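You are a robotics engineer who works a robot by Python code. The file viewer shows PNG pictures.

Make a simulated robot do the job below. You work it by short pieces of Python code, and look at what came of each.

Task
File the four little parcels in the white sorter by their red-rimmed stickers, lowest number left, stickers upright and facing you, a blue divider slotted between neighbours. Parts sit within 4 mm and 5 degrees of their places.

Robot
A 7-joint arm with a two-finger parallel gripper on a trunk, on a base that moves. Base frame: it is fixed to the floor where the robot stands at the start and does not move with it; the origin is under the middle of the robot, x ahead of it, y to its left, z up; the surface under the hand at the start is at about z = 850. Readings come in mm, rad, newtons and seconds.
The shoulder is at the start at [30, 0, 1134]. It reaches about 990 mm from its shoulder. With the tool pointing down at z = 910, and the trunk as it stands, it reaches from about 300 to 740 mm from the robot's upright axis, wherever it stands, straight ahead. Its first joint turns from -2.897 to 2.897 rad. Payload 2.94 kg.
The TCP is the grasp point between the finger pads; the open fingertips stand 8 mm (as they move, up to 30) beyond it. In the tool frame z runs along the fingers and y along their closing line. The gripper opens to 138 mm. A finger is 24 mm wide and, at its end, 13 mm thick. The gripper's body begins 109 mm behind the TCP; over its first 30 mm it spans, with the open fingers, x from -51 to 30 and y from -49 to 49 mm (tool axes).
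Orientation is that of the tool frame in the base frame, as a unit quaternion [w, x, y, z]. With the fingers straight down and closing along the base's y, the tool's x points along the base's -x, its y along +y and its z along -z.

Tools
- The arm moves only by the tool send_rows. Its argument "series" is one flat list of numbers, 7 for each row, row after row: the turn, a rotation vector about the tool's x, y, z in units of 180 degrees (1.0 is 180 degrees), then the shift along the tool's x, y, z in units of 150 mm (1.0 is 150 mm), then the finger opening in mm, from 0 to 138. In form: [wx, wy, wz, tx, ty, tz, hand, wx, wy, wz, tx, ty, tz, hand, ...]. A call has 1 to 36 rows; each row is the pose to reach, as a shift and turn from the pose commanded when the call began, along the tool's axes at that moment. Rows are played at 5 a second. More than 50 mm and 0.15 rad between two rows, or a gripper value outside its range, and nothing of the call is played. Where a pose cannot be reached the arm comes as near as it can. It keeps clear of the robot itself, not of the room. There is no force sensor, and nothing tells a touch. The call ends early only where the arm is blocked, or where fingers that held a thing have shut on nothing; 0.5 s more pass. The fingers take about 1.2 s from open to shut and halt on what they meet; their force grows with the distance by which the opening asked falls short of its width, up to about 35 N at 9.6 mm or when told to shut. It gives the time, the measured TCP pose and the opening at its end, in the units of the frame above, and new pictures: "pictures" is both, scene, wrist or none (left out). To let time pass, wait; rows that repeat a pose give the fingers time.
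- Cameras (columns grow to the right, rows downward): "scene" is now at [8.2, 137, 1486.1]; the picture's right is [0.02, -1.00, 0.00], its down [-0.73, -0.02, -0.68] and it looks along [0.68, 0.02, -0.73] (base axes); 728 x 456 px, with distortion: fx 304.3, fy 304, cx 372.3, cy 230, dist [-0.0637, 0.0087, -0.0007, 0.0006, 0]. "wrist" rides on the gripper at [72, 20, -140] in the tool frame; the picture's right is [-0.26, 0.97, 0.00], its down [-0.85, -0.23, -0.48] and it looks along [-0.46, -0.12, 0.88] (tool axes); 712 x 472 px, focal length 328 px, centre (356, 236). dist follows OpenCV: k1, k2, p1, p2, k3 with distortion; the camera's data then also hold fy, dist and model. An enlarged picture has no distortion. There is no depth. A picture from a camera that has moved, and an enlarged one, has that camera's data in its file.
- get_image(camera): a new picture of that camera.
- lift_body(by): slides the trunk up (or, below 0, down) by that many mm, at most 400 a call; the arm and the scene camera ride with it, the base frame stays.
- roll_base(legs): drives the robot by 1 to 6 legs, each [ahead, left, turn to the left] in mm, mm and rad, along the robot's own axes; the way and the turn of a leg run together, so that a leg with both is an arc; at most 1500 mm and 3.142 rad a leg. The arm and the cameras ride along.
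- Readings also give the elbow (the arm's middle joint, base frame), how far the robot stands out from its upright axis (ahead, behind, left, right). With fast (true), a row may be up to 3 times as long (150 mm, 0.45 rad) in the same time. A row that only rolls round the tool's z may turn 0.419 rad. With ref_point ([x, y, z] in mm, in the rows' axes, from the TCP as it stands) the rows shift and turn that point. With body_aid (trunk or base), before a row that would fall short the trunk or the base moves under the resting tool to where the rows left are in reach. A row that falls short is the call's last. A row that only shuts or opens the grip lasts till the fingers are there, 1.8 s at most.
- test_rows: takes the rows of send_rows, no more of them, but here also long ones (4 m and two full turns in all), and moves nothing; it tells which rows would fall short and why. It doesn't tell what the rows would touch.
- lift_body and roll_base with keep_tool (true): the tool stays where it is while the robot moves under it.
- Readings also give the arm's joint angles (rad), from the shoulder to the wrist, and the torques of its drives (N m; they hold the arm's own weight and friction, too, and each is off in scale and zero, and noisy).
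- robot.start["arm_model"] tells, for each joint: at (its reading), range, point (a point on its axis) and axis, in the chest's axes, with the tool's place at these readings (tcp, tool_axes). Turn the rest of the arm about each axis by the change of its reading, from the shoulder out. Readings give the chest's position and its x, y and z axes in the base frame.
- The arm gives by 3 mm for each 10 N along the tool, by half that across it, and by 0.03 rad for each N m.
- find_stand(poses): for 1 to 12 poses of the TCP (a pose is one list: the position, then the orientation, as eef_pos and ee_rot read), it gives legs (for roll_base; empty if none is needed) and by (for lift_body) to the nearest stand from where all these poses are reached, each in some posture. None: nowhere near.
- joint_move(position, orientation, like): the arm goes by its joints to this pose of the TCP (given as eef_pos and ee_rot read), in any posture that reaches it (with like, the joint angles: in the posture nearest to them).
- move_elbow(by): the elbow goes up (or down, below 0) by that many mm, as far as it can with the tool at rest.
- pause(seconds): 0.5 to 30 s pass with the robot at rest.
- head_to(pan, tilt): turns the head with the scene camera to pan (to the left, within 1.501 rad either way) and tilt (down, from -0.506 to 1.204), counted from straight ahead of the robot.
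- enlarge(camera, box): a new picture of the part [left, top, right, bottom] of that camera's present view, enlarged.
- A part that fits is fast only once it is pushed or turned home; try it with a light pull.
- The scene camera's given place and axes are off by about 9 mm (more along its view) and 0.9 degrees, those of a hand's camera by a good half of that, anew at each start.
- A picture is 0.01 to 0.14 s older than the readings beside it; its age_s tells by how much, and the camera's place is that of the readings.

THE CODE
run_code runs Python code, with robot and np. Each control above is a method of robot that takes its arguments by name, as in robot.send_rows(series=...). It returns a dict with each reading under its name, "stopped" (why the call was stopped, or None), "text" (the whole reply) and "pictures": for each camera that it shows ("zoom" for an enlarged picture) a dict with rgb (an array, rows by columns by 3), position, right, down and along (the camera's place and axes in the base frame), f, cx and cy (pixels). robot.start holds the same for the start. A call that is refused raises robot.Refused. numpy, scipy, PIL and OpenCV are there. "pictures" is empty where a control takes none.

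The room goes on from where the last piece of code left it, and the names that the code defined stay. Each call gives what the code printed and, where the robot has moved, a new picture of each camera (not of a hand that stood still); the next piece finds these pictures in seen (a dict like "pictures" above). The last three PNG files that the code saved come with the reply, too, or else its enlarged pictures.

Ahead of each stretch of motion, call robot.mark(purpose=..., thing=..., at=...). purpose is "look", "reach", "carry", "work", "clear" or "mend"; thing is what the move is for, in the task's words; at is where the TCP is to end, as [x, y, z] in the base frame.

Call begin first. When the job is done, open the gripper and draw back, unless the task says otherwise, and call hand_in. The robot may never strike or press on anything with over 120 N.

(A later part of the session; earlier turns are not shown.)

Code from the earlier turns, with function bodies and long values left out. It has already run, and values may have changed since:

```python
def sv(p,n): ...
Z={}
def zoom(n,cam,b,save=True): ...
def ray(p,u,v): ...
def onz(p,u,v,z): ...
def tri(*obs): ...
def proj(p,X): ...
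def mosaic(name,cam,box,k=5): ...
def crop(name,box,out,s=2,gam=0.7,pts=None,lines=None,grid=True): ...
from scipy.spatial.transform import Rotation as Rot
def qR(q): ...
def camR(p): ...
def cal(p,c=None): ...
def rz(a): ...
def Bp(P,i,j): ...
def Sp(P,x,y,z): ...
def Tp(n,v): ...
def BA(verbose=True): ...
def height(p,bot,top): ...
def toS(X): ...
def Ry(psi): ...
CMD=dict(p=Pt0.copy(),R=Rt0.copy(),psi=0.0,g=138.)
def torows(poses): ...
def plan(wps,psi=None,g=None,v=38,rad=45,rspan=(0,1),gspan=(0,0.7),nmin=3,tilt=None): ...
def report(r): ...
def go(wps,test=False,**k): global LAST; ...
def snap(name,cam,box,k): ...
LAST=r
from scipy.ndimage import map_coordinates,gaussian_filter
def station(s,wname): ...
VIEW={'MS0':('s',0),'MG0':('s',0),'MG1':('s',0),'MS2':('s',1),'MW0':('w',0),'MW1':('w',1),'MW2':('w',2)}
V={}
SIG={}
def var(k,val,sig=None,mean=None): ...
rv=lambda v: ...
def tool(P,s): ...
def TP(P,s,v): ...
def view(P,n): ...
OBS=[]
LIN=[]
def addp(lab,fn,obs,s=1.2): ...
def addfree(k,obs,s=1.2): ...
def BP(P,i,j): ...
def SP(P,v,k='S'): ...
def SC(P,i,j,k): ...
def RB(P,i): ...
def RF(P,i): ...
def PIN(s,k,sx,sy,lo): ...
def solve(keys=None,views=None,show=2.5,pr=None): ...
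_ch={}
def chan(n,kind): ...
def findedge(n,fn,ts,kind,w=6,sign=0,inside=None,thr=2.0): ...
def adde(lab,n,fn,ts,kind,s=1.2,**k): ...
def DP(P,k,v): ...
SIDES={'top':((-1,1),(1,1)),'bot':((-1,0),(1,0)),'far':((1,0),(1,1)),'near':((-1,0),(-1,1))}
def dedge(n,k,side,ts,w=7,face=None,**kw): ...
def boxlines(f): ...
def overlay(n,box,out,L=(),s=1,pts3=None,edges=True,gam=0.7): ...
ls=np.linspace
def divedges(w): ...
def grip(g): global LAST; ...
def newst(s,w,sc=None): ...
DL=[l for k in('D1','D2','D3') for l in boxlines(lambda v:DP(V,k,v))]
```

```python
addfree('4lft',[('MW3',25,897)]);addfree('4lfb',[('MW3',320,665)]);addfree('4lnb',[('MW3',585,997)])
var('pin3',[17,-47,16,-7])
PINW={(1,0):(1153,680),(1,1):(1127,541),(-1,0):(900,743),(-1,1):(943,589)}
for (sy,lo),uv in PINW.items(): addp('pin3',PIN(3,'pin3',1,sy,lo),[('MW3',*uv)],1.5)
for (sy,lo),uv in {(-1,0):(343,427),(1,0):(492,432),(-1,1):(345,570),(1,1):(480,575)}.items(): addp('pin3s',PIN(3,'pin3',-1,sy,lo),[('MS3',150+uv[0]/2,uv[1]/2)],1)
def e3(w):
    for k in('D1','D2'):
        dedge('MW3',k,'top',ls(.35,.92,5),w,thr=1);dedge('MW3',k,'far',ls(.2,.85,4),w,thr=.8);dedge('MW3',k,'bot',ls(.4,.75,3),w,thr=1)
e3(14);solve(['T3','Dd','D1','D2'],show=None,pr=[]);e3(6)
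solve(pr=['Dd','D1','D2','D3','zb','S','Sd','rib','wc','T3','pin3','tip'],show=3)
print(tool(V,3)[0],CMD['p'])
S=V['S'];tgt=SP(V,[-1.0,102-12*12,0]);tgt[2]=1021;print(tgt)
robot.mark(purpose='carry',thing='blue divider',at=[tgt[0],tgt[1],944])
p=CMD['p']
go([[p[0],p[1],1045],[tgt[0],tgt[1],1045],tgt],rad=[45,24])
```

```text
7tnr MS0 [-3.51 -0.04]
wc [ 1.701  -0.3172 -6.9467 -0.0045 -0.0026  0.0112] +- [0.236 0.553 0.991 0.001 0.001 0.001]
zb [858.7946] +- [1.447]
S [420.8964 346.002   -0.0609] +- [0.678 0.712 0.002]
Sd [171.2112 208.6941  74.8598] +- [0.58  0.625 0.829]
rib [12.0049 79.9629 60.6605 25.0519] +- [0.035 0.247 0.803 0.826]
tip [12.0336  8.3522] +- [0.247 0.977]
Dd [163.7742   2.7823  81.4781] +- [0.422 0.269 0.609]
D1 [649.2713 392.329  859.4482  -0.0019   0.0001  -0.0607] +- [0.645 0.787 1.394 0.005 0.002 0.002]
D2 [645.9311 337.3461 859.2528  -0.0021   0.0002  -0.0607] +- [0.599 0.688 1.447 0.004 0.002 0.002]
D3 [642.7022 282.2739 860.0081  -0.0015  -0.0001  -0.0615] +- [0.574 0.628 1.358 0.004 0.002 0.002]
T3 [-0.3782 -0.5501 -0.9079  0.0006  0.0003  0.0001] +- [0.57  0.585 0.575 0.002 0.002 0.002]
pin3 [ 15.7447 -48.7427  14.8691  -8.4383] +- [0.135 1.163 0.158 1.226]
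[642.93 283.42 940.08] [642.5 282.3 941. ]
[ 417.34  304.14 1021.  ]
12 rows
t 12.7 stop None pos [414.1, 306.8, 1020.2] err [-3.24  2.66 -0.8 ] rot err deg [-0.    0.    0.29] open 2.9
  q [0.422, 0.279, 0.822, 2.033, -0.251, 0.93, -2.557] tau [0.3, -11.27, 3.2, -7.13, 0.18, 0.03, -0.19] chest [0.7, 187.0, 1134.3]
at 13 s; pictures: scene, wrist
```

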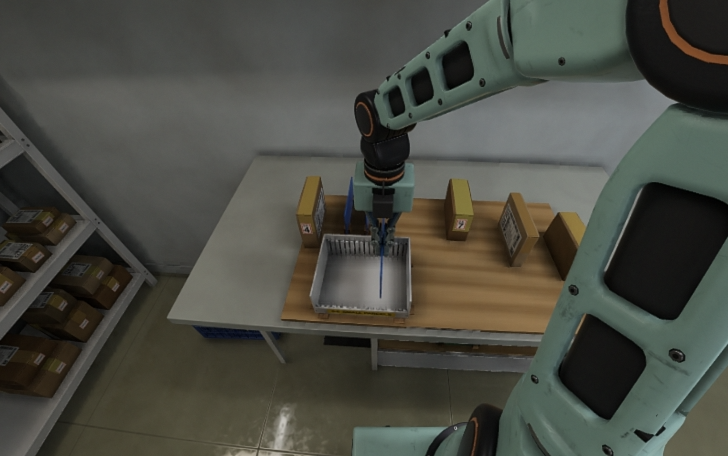

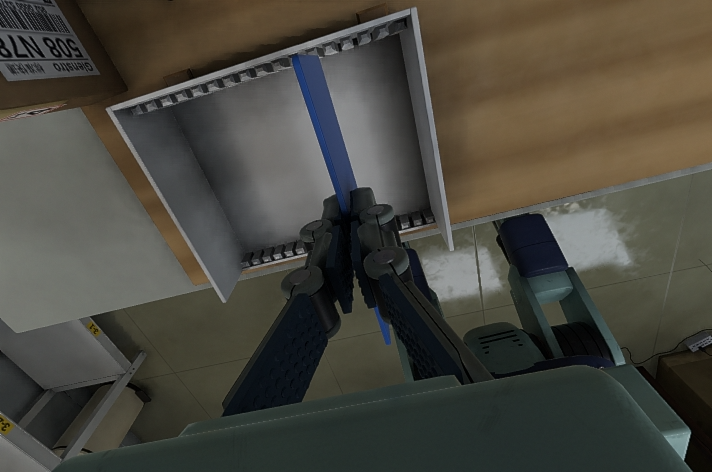

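```python
snap('MW4','wrist',[90,0,470,360],4);snap('MS4','scene',[302,195,424,325],6)
newst(4,'MW4','MS4')
def SL(): return boxlines(lambda v:SP(V,np.array(v)*V['Sd']*[.5,.5,1]))
def ribs(): return [RB(V,i) for i in range(1,16)]+[RF(V,i) for i in range(1,16)]
overlay('MW4',[0,0,1520,1440],'c1.png',[],pts3=ribs()+[SC(V,i,j,1) for i in(-1,1) for j in(-1,1)])
overlay('MS4',[0,0,740,790],'c2.png',[],s=2,pts3=ribs()+[PIN(4,'pin3',-1,sy,lo)(V) for sy in(-1,1) for lo in(0,1)])
```

```text
MW4 (1440, 1520, 3)
MS4 (787, 745, 3)
station 4 [ 414.1  306.8 1020.2] [ 413.31  304.78 1019.23]
at 13 s; pictures: c1.png, c2.png
```

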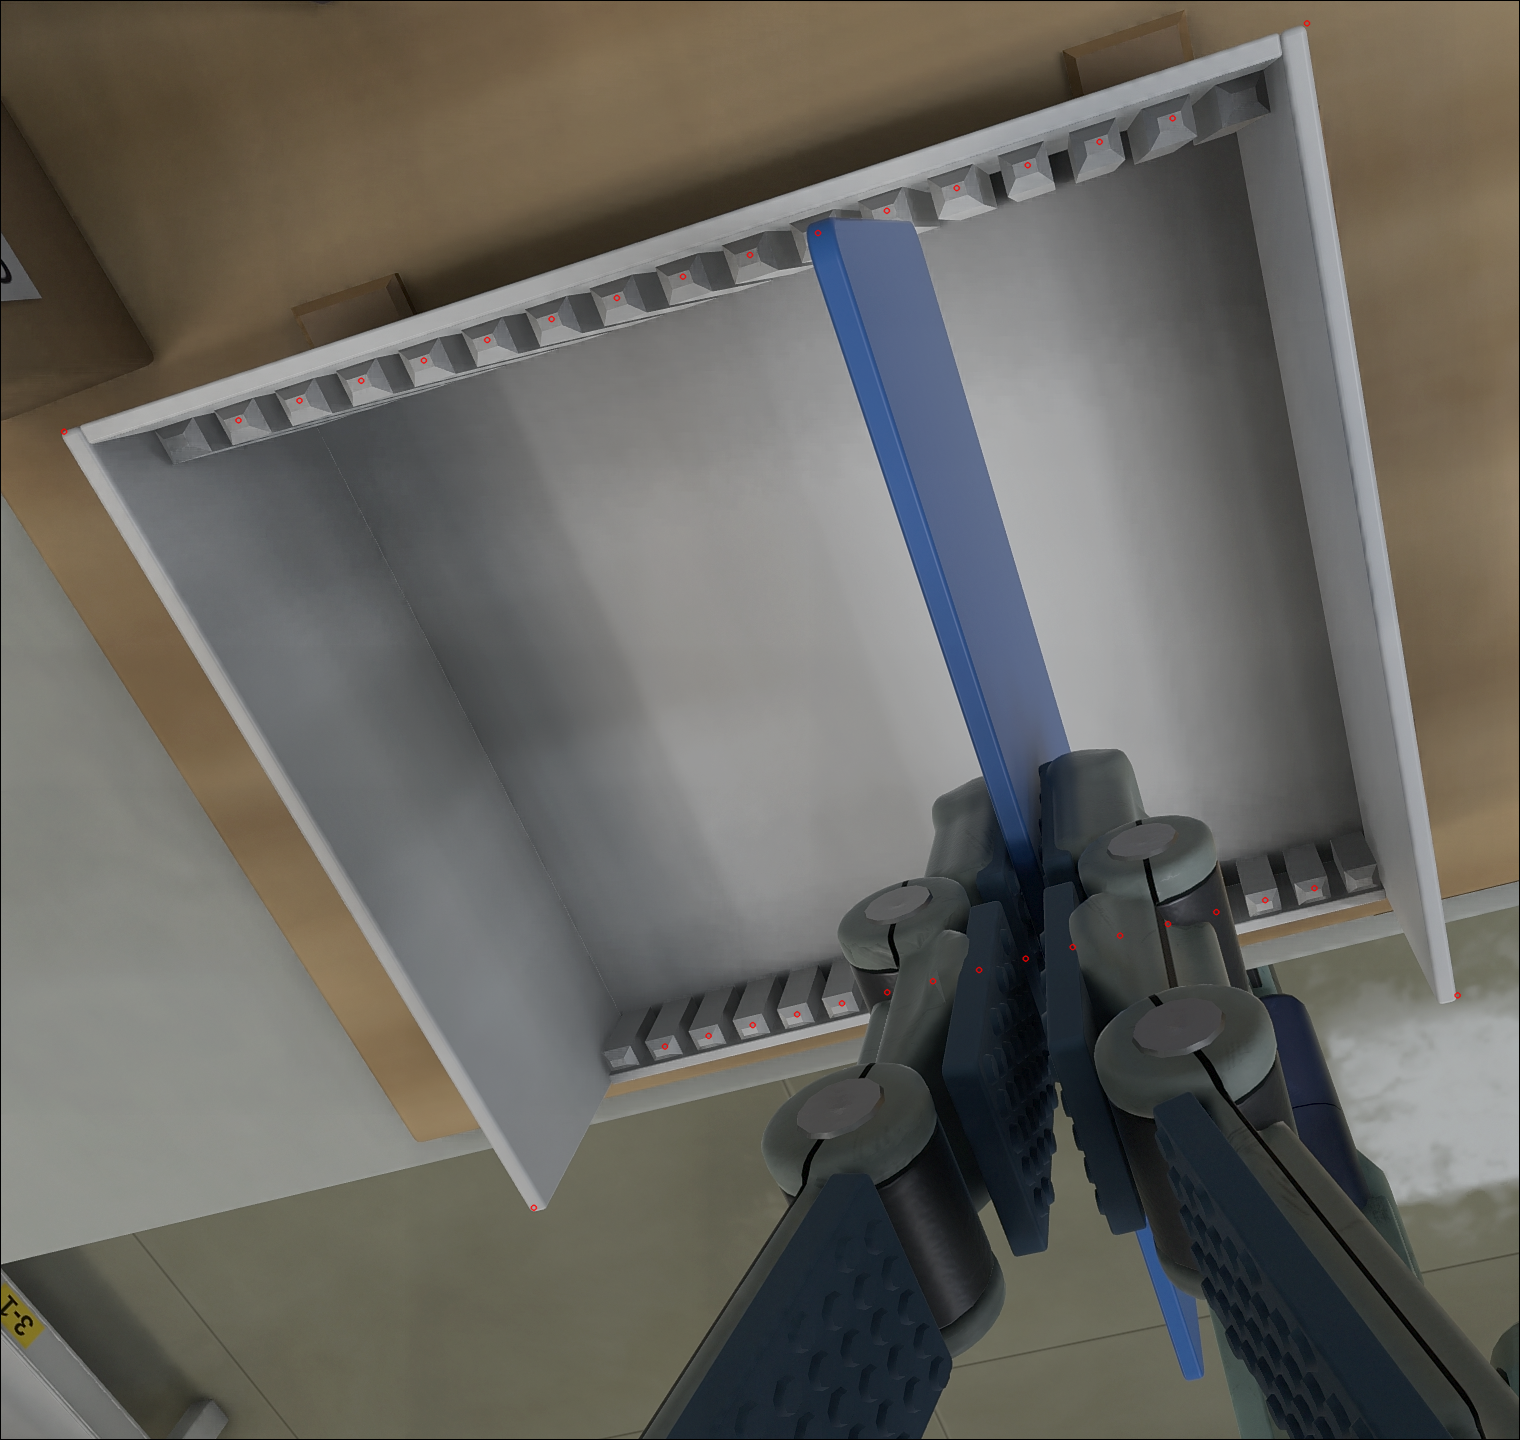

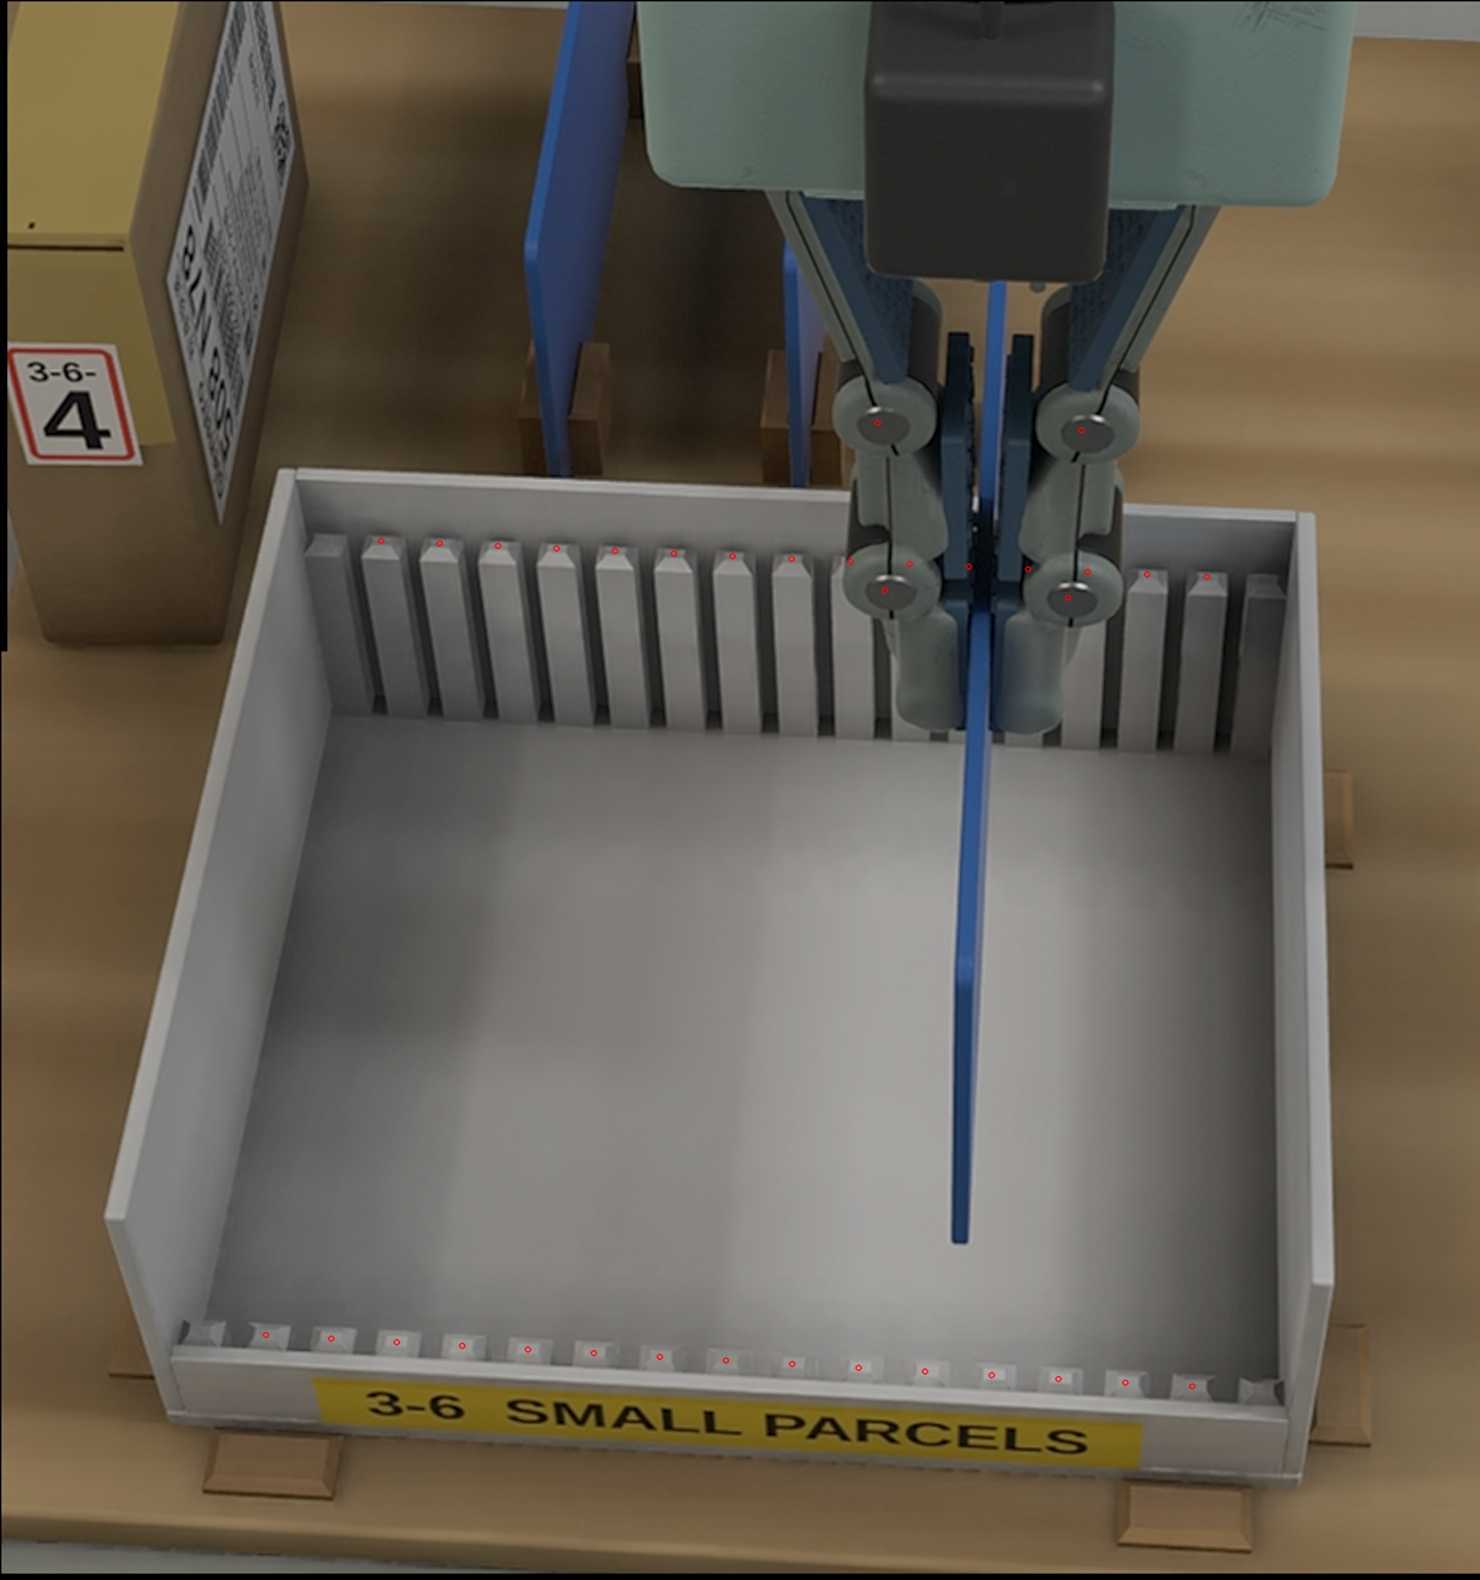

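```python
def sedges(n,w,sides='BLR',tb=(.05,.95),tl=(.05,.8),tr=(.05,.8)):
    ins=SP(V,[0,0,75])
    if 'B' in sides: adde('SB',n,lambda P:np.array([SC(P,1,1,1),SC(P,1,-1,1)]),ls(*tb,8),'gray',w=w,sign=1,inside=ins,thr=3)
    if 'L' in sides: adde('SL',n,lambda P:np.array([SC(P,1,1,1),SC(P,-1,1,1)]),ls(*tl,6),'warm',w=w,sign=-1,inside=ins,thr=3)
    if 'R' in sides: adde('SR',n,lambda P:np.array([SC(P,1,-1,1),SC(P,-1,-1,1)]),ls(*tr,6),'warm',w=w,sign=-1,inside=ins,thr=3)
for i,(u,v) in {1:(238,421),3:(361,382),6:(551,321),8:(682,279),12:(955,191),13:(1026,168),14:(1098,145),15:(1170,122)}.items(): addp('rb%d'%i,lambda P,i=i:RB(P,i),[('MW4',u,v)],2)
for i,(u,v) in {1:(664,1047),3:(751,1026),5:(840,1004),14:(1261,902),15:(1310,891)}.items(): addp('rf%d'%i,lambda P,i=i:RF(P,i),[('MW4',u,v)],2)
addp('Snl',lambda P:SC(P,-1,1,1),[('MW4',533,1212)],2);addp('Snr',lambda P:SC(P,-1,-1,1),[('MW4',1455,1001)],2)
for (sy,lo),uv in {(-1,0):(883,424),(1,0):(1088,432),(-1,1):(891,591),(1,1):(1074,598)}.items(): addp('pin4s',PIN(4,'pin3',-1,sy,lo),[('MS4',uv[0]/2,uv[1]/2)],1)
def yawof(R): return np.arctan2(R[1,0],R[0,0])
def helddiv(s,k,zoff=81):
    p,R=tool(V,s);var(k,list(p+R@[0,0,zoff])+[0,0,yawof(R)],[5,5,5,.02,.01,.02])
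def hedges(k,wn,sn,w):
    dedge(wn,k,'top',ls(.62,.93,5),w,thr=1);dedge(wn,k,'bot',ls(.45,.93,5),w,thr=1);dedge(wn,k,'far',ls(.15,.8,4),w,thr=1)
    dedge(wn,k,'near',ls(.75,.92,3),w,thr=1)
    for f in(-1,1):
        adde(k+'t%d'%f,sn,lambda P,f=f:DP(P,k,[[-1,f,1],[1,f,1]]),[], 'blue')
    C=view(V,sn);side=np.sign(((C['position']-V[k][:3])@rz(V[k][5]))[1])
    dedge(sn,k,'top',ls(.05,.3,4),w*.6,face=-int(side),thr=1);dedge(sn,k,'near',ls(.1,.9,5),w*.6,face=-int(side),thr=1);dedge(sn,k,'bot',ls(.05,.6,5),w*.6,face=int(side),thr=1)
def toS(X): return (np.array(X)-SP(V,[0,0,0]))@rz(V['S'][2])
helddiv(4,'H4')
sedges('MW4',8);solve(['T4'],views=['MW4','MS4'],show=None);helddiv(4,'H4')
hedges('H4','MW4','MS4',12);solve(['H4'],views=['MW4','MS4'],show=None)
addp('H4b',lambda P:DP(P,'H4',[-1+0.9/82,0,0.9/82]),[('MS4',480,622)],1.5)
sedges('MW4',5);hedges('H4','MW4','MS4',6)
solve(pr=['Dd','zb','S','Sd','rib','wc','T4','H4'],show=3)
print('tool',tool(V,4)[0],CMD['p'],np.degrees(Rot.from_matrix(tool(V,4)[1]@CMD['R'].T).as_rotvec()))
print(toS(DP(V,'H4',[[1,0,0],[-1,0,0],[1,0,1],[-1,0,1]])))
overlay('MW4',[700,100,1300,850],'c1.png',boxlines(lambda v:DP(V,'H4',v)),s=1.6)
overlay('MS4',[400,280,560,720],'c2.png',boxlines(lambda v:DP(V,'H4',v)),s=3)
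```

```text
T4 [ 0.1516 -0.711  -0.799   0.0023  0.0002  0.0012] +- [0.119 0.119 0.154 0.001 0.001 0.001]
H4 [413.4202 305.2009 938.3631   0.0002   0.0047  -0.0526] +- [0.177 0.127 1.738 0.002 0.003 0.002]
   7tnr MS0 [-3.49  0.03]
  L H4near-1 MW4 [ 3.34 -1.4  -1.65]
wc [ 1.7342 -0.3697 -6.9084 -0.0047 -0.003   0.0112] +- [0.224 0.536 0.968 0.001 0.001 0.001]
zb [858.9202] +- [1.393]
S [420.8182 346.0369  -0.0612] +- [0.608 0.65  0.002]
Sd [171.7018 208.7261  75.2158] +- [0.415 0.518 0.791]
rib [11.9862 79.8862 60.5124 24.9484] +- [0.031 0.193 0.776 0.783]
Dd [164.0405   2.331   81.8777] +- [0.39  0.169 0.578]
T4 [ 0.1221 -0.6402 -0.3687  0.0016 -0.0006  0.0008] +- [0.597 0.595 0.49  0.001 0.002 0.001]
H4 [413.5876 305.0152 938.7431  -0.0048   0.0038  -0.0529] +- [0.647 0.611 1.534 0.002 0.004 0.002]
tool [ 413.83  305.15 1019.35] [ 417.34  304.14 1021.  ] [ 0.19 -0.02  0.38]
[[ 77.31 -40.71  79.51]
 [-86.72 -42.07  80.13]
 [ 77.61 -40.31 161.39]
 [-86.42 -41.67 162.01]]
at 13 s; pictures: c1.png, c2.png
```

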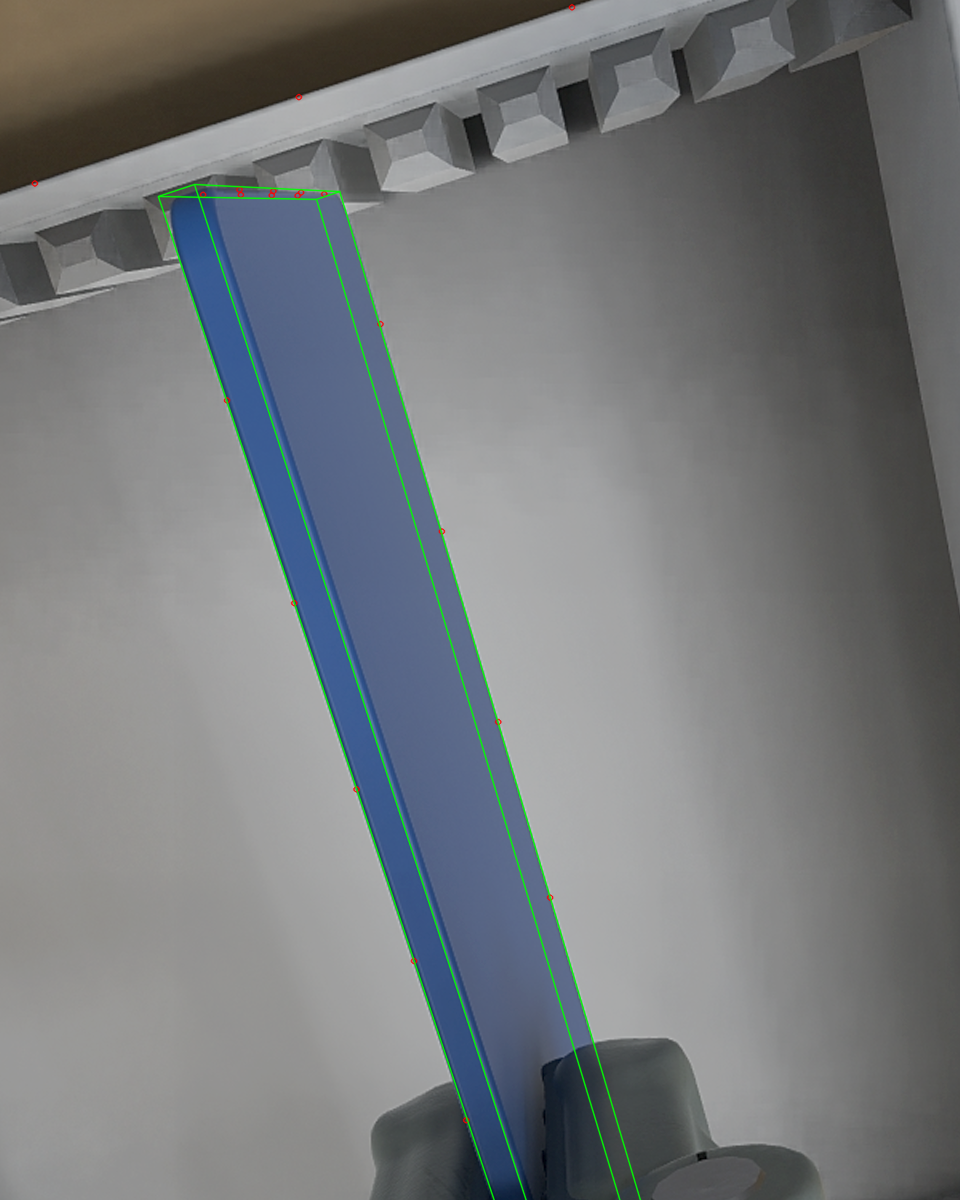

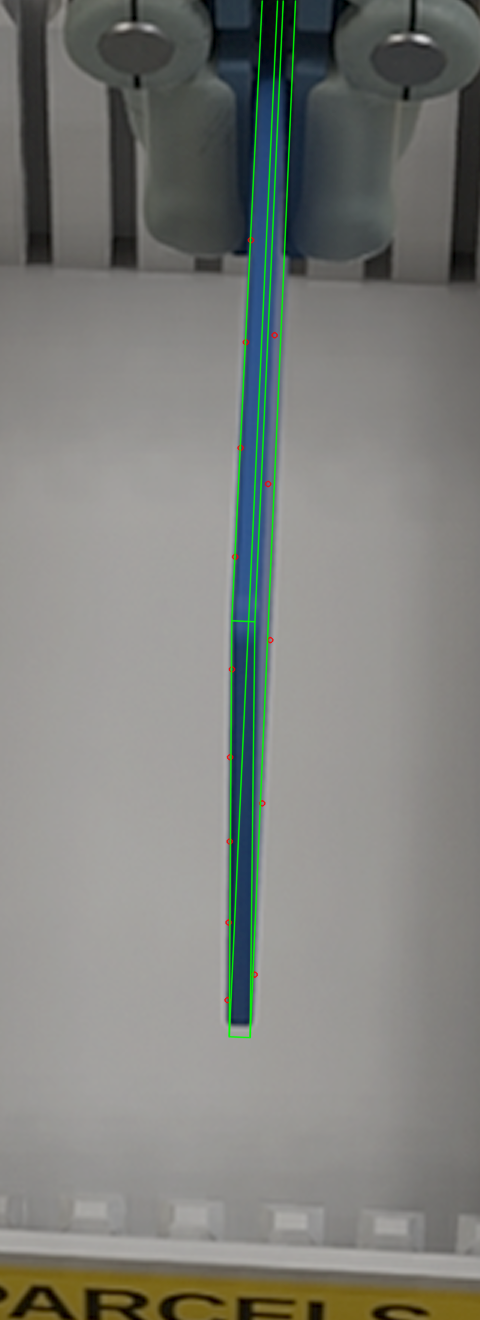

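```python
def rel(*ds): return [CMD['p']+rz(V['S'][2])@np.array(d,float) for d in ds]
go(rel([2.7,-.6,-10],[4.0,-.6,-20],[4.2,-.6,-49]),psi=CMD['psi']-0.008,rspan=(0,.25),v=9,rad=5)
snap('MW5','wrist',[20,0,520,380],3);snap('MS5','scene',[302,210,424,325],6)
newst(5,'MW5','MS5')
overlay('MW5',[0,0,1500,1140],'c1.png',[],pts3=ribs()+[SC(V,i,j,1) for i in(-1,1) for j in(-1,1)])
overlay('MS5',[300,100,740,700],'c2.png',[],s=2,pts3=ribs()+[PIN(5,'pin3',-1,sy,lo)(V) for sy in(-1,1) for lo in(0,1)])
```

```text
9 rows
t 14.7 stop None pos [420.5, 304.3, 972.4] err [-1.    1.02  0.4 ] rot err deg [0.24 0.22 0.28] open 2.9
  q [0.36, 0.387, 0.759, 2.066, -0.356, 0.824, -2.468] tau [0.62, -12.37, 2.8, -7.96, -0.58, -1.11, -0.1] chest [0.1, 187.0, 1134.3]
MW5 (1140, 1502, 3)
MS5 (697, 745, 3)
station 5 [420.5 304.3 972.4] [418.76 302.48 973.74]
at 15 s; pictures: scene, wrist, c1.png, c2.png
```

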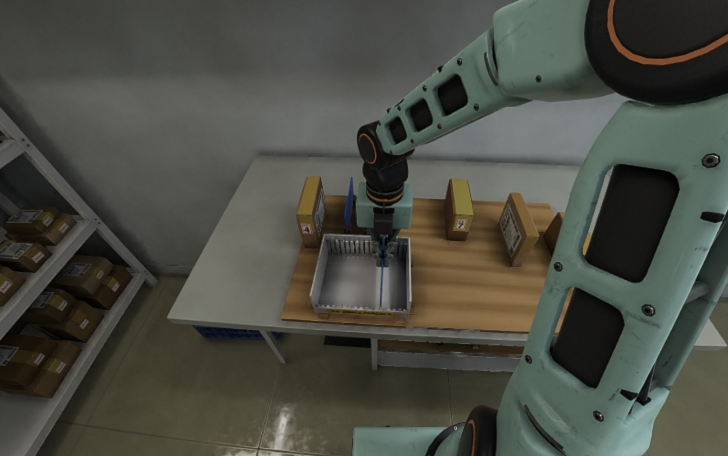

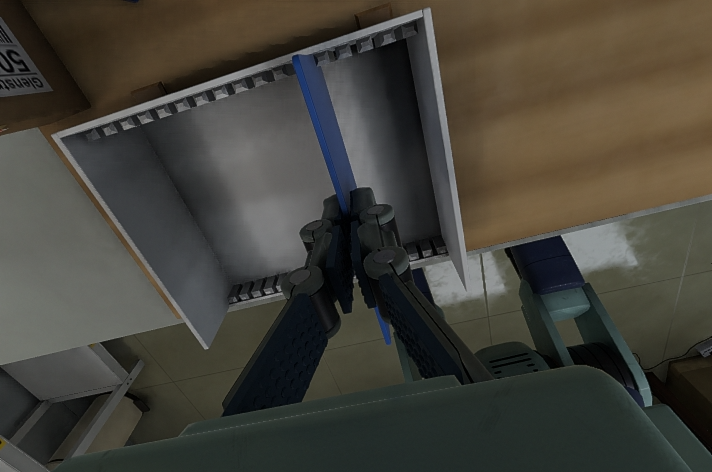

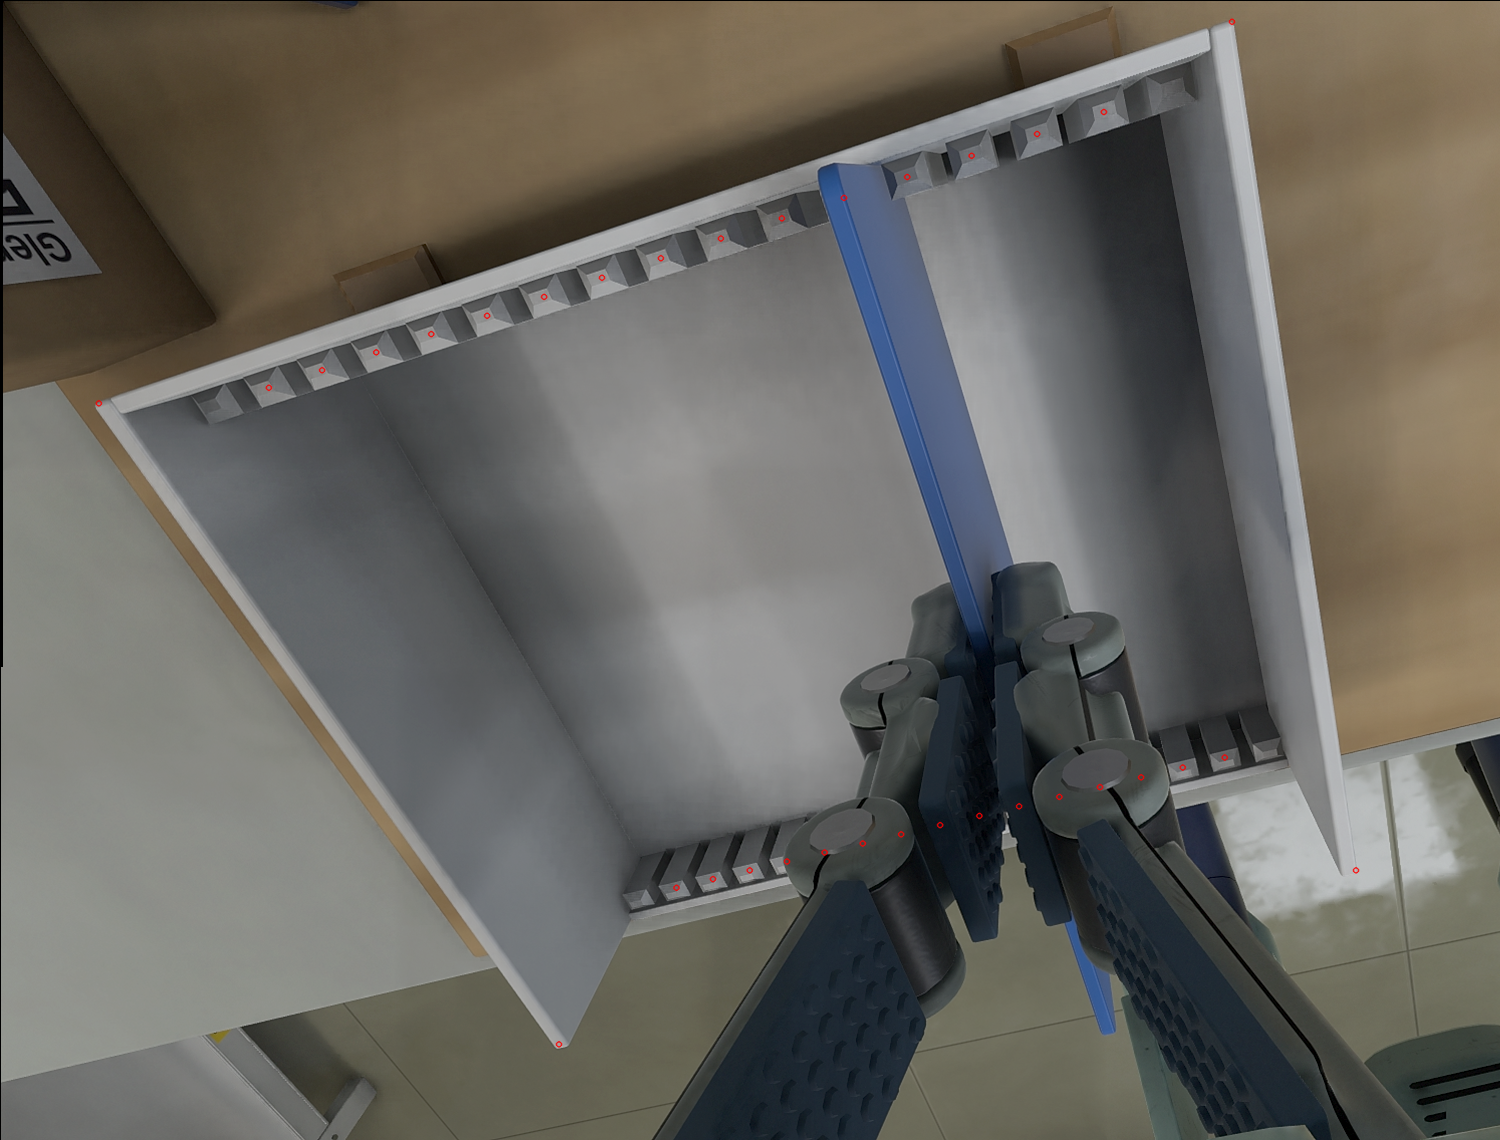

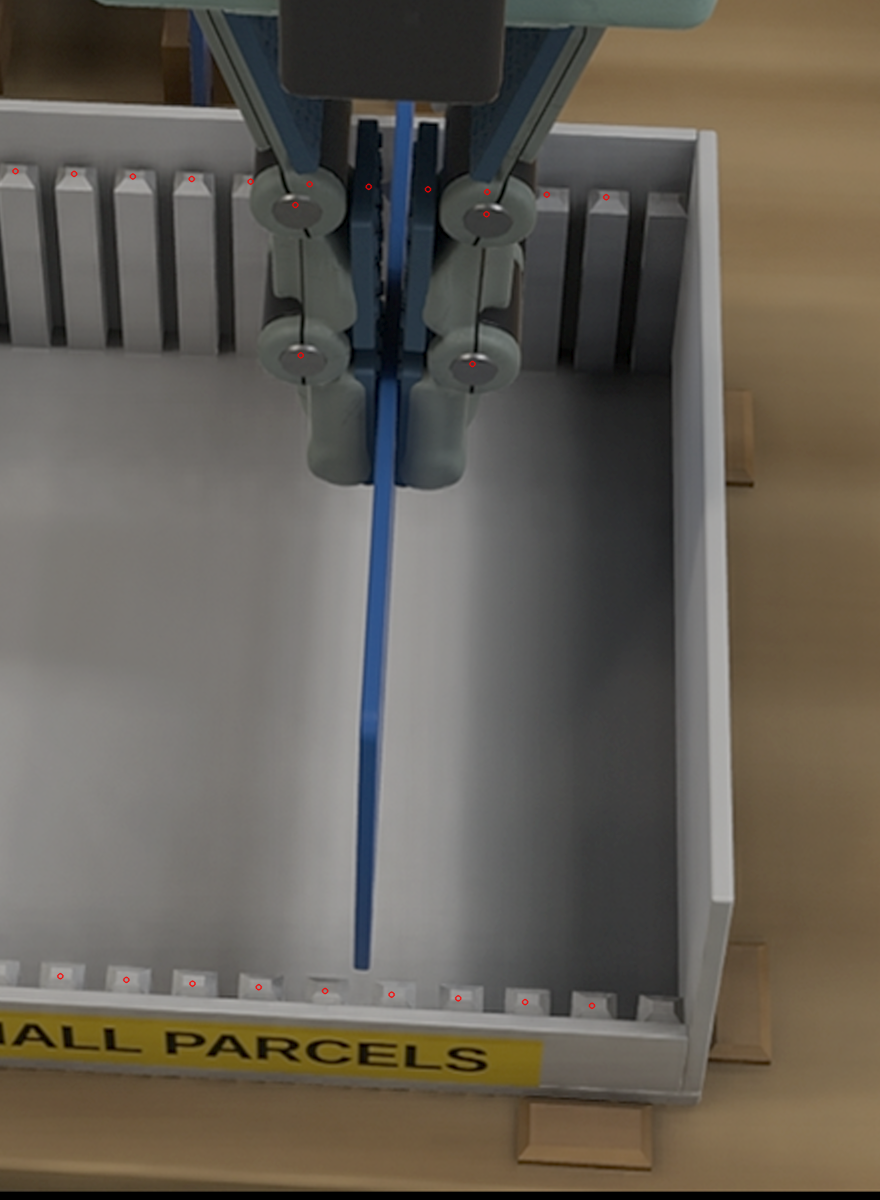

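```python
def fitdiv(s,pins=None):
    wn,sn,k='MW%d'%s,'MS%d'%s,'H%d'%s
    if pins:
        for (sy,lo),uv in pins.items(): addp('pins',PIN(s,'pin3',-1,sy,lo),[(sn,*uv)],1)
    for w in(10,5): sedges(wn,w,tl=(.05,.5),tr=(.05,.65));solve(['T%d'%s],views=[wn,sn],show=3 if w==5 else None,pr=[])
    helddiv(s,k)
    for w in(12,6): hedges(k,wn,sn,w);solve([k,'T%d'%s],views=[wn,sn],show=3 if w==6 else None,pr=[])
    print('tool',tool(V,s)[0],'cmd',CMD['p'],np.degrees(Rot.from_matrix(tool(V,s)[1]@CMD['R'].T).as_rotvec()))
    print('corners far-bot, near-bot, far-top, near-top\n',toS(DP(V,k,[[1,0,0],[-1,0,0],[1,0,1],[-1,0,1]])),'centre',toS(V[k][:3]),'yaw',round(V[k][5]-V['S'][2],4))
    p,R=tool(V,s);print('in hand',(V[k][:3]-p)@R)
fitdiv(5,{(-1,0):(300+297/2,210/2),(1,0):(300+488/2,219/2),(-1,1):(300+303/2,360/2),(1,1):(300+474/2,369/2)})
C=view(V,'MS4');print('floor at rib foot',[toS(onz(C,630/2,727/2,V['zb'][0]+z)) for z in(2,3,4)])
```

```text
pins MS5 [-1.95  4.2 ]
   pins MS5 [-2.65  3.05]
   pins MS5 [-2.71 29.41]
   pins MS5 [-1.8  28.24]
  L SL MW5 [-14.29   2.13  18.64  33.39]
  L SR MW5 [  6.6   -1.62  -9.26 -15.71 -21.58 -26.45]
   pins MS5 [-1.94  5.82]
   pins MS5 [-2.59  4.6 ]
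   pins MS5 [-2.61 30.61]
   pins MS5 [-1.68 29.39]
  L SL MW5 [-13.75   2.24  18.36  32.75]
  L SR MW5 [  6.21  -1.89  -9.43 -15.79 -21.58 -26.39]
  L H5top1 MW5 [-3.24 -0.38  2.47]
tool [431.7  303.77 988.42] cmd [421.5  303.28 972.  ] [ 0.43 15.78  0.34]
corners far-bot, near-bot, far-top, near-top
 [[ 77.   -44.7   59.95]
 [-87.02 -42.35  61.06]
 [ 77.54 -45.35 141.82]
 [-86.48 -43.   142.94]] centre [ -5.01 -43.53  60.51] yaw -0.0144
in hand [ 1.    1.29 71.43]
floor at rib foot [array([80.19, 36.31,  2.  ]), array([79.42, 36.17,  3.  ]), array([78.65, 36.03,  4.  ])]
at 15 s; pictures: none, as the robot has not moved
```

```python
print(V['T5'],SIG['T5'],[(o[0],o[2],o[3]) for o in OBS if o[2] in('MW5','MS5')],[(l[0],len(l[3])) for l in LIN if l[2] in('MW5','MS5')])
V['T5']=np.zeros(6);LIN[:]=[l for l in LIN if l[2] not in('MW5','MS5')]
sedges('MW5',10,tl=(.05,.5),tr=(.05,.65));solve(['T5'],views=['MW5','MS5'],show=.1)
sedges('MW5',5,tl=(.05,.5),tr=(.05,.65));solve(['T5'],views=['MW5','MS5'],show=.1)
```

```text
[12.06  0.38 15.35  0.    0.27  0.  ] (array([0., 0., 0., 0., 0., 0.]), array([1.3, 1.5, 0.8, 0. , 0. , 0. ])) [('pins', 'MS5', array([448.5, 105. ])), ('pins', 'MS5', array([544. , 109.5])), ('pins', 'MS5', array([451.5, 180. ])), ('pins', 'MS5', array([537. , 184.5]))] [('SB', 8), ('SL', 4), ('SR', 6), ('H5top1', 3), ('H5bot-1', 5), ('H5top1', 4), ('H5near1', 5), ('H5bot-1', 5)]
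   pins MS5 [-1.27 84.21]
   pins MS5 [-1.39 84.03]
   pins MS5 [-1.54 89.  ]
   pins MS5 [-1.12 88.59]
  L SB MW5 [ 0.23  0.17 -0.4  -0.47 -0.79 -0.86 -1.19 -0.52]
  L SL MW5 [-5.14 -1.86  1.18  3.76  6.39  8.85]
  L SR MW5 [ 1.2  -0.03 -1.59 -2.52 -3.83 -4.55]
T5 [ 1.7623  0.039   1.3889 -0.0004  0.0468  0.0005] +- [0.468 0.13  0.638 0.002 0.011 0.001]
   pins MS5 [-1.95  4.2 ]
   pins MS5 [-2.65  3.05]
   pins MS5 [-2.71 29.41]
   pins MS5 [-1.8  28.24]
  L SB MW5 [-0.49 -0.3  -0.61 -0.65 -0.69 -0.46 -0.48  0.27]
  L SL MW5 [-14.29   2.13  18.64  33.39]
  L SR MW5 [  6.6   -1.62  -9.26 -15.71 -21.58 -26.45]
T5 [12.3074  0.4192 15.5421  0.0042  0.2774  0.0005] +- [0.322 0.207 0.437 0.002 0.007 0.001]
at 15 s; pictures: none, as the robot has not moved
```

```python
V['T5']=np.zeros(6);LIN[:]=[l for l in LIN if l[2] not in('MW5','MS5')];OBS[:]=[o for o in OBS if o[2]!='MS5']
fitdiv(5,{(-1,0):(300+297/2,100+210/2),(1,0):(300+488/2,100+219/2),(-1,1):(300+303/2,100+360/2),(1,1):(300+474/2,100+369/2)})
addp('H5b',lambda P:DP(P,'H5',[-1+0.9/82,0,0.9/82]),[('MS5',300+362/2,100+969/2)],1.0)
solve(['H5','T5'],views=['MW5','MS5']);print(toS(DP(V,'H5',[[1,0,0],[-1,0,0],[1,0,1],[-1,0,1]])))
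```

```text
L H5near-1 MW5 [ 5.03 -0.97 -0.97]
tool [419.51 303.23 971.63] cmd [421.5  303.28 972.  ] [0.27 0.28 0.32]
corners far-bot, near-bot, far-top, near-top
 [[ 83.78 -42.79  33.98]
 [-80.25 -42.31  31.71]
 [ 82.64 -43.14 115.85]
 [-81.39 -42.65 113.57]] centre [  1.77 -42.55  32.84] yaw -0.0029
in hand [ 0.87  0.09 79.86]
  L H5near-1 MW5 [ 5.1  -0.91 -0.91]
H5 [419.9755 303.4408 891.7318   0.0039  -0.0138  -0.0639] +- [0.258 0.117 0.766 0.002 0.005 0.001]
T5 [-0.1258 -0.1594 -1.4338  0.0013  0.0009  0.0004] +- [0.084 0.094 0.162 0.001 0.001 0.001]
[[ 83.78 -42.79  33.94]
 [-80.25 -42.34  31.68]
 [ 82.65 -43.11 115.81]
 [-81.38 -42.66 113.55]]
at 15 s; pictures: none, as the robot has not moved
```

```python
go(rel([-0.3,0.3,-30]),v=8)
snap('MW6','wrist',[0,0,540,380],3);snap('MS6','scene',[302,210,424,325],6)
newst(6,'MW6','MS6')
fitdiv(6)
overlay('MS6',[300,100,740,700],'c2.png',[],s=2,edges=False)
```

```text
7 rows
t 16.3 stop None pos [419.8, 304.7, 945.5] err [-1.42  1.1   3.5 ] rot err deg [ 0.23 -0.01  0.17] open 2.9
  q [0.321, 0.44, 0.719, 2.089, -0.417, 0.756, -2.417] tau [1.57, -10.08, 1.94, -5.82, -0.77, -1.15, -0.2] chest [-2.5, 187.1, 1133.7]
MW6 (1140, 1620, 3)
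MS6 (697, 745, 3)
station 6 [419.8 304.7 945.5] [419.14 304.48 944.8 ]
  L H6far-1 MW6 [-6.81  4.87 -2.17]
tool [419.18 303.91 945.56] cmd [421.22 303.6  942.  ] [ 0.28 -0.08  0.24]
corners far-bot, near-bot, far-top, near-top
 [[ 82.39 -42.     5.3 ]
 [-81.63 -41.93   7.76]
 [ 83.62 -42.13  87.17]
 [-80.4  -42.06  89.63]] centre [  0.38 -41.96   6.53] yaw -0.0004
in hand [-0.65  0.21 80.11]
at 16 s; pictures: scene, wrist, c2.png
```

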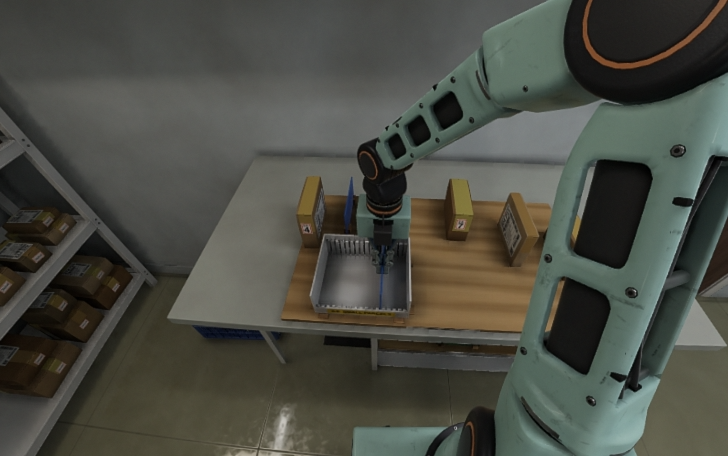

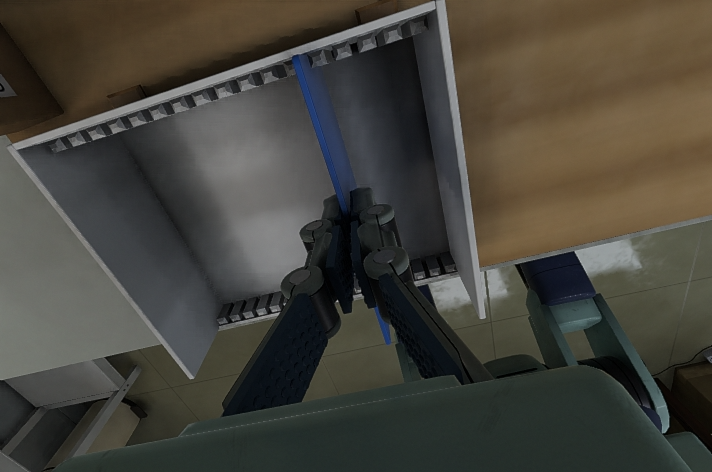

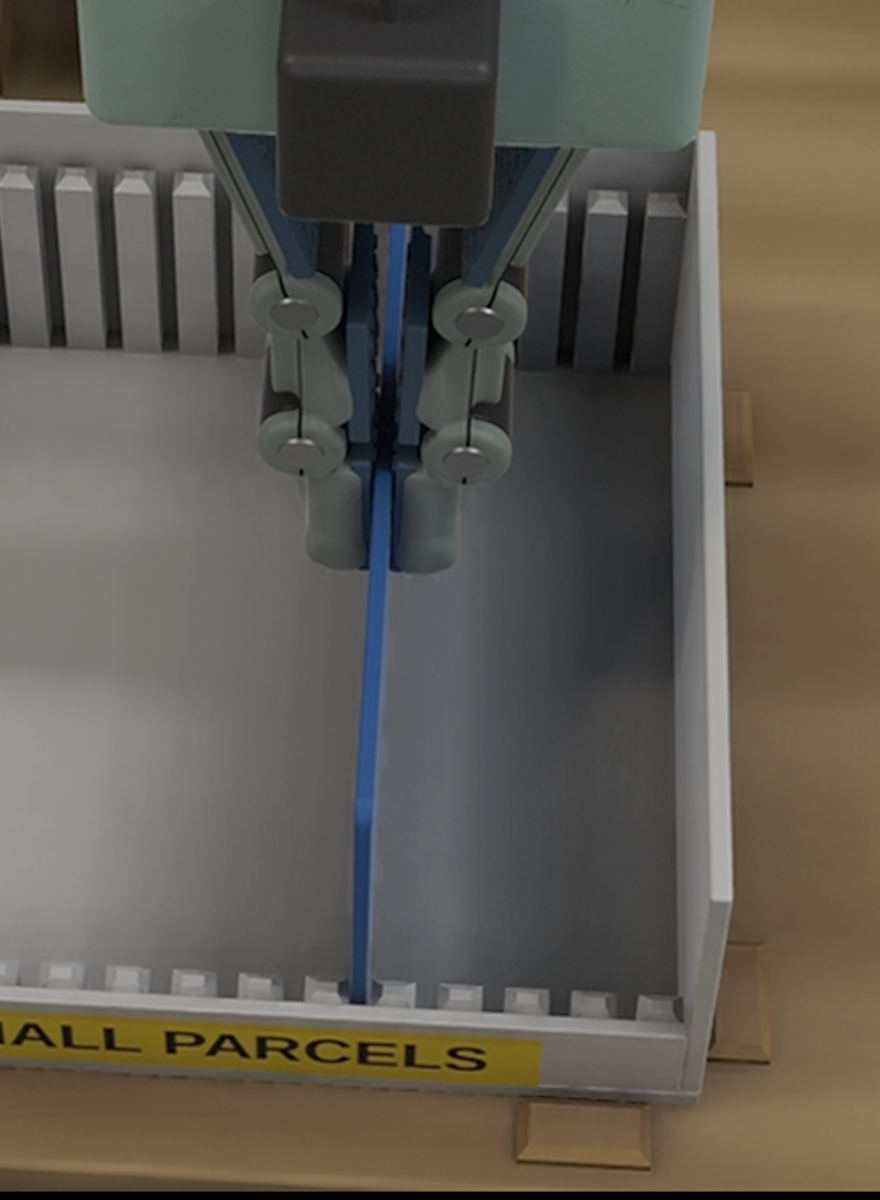

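```python
for a,b in[((1062,62),(222,343)),((984,79),(291,346)),((70,279),(1122,387))]:
    X,e=tri((view(V,'MW0'),1580+a[0]/2,330+a[1]/2),(view(V,'MS0'),310+b[0]/3,365+b[1]/3));print(toS(X),e)
def onS(n,u,v,ax,val):
    o,d=ray(view(V,n),u,v);o=toS(o);d=d@rz(V['S'][2]);return o+d*(val-o[ax])/d[ax]
print(onS('MW4',430,637,1,101.5),onS('MW4',620,1012,1,101.5),onS('MW5',640,853,1,101.5))
print(onS('MS4',1100/2,1466/2,0,-85.85),onS('MS4',1100/2,1475/2,0,-85.85),onS('MS4',1200/2,1416/2,0,-85.85))
L=[SP(V,[[-77,-43.3,z],[77,-43.3,z]]) for z in(4,)]
overlay('MW6',[820,80,1150,600],'c1.png',[],s=2.5,edges=False,gam=.55)
overlay('MS4',[480,660,700,780],'c2.png',[],s=6,edges=False)
```

```text
[77.38 92.37  5.98] [0.8, 0.8]
[77.32 80.14  6.28] [0.7, 0.7]
[ 77.17 -64.54   6.68] [0.4, 0.4]
[ 28.47 101.5    2.79] [-77.42 101.5    4.17] [-77.36 101.5    4.02]
[-85.85 -68.42   4.14] [-85.85 -68.55   0.6 ] [-85.85 -85.43  25.38]
at 16 s; pictures: c1.png, c2.png
```

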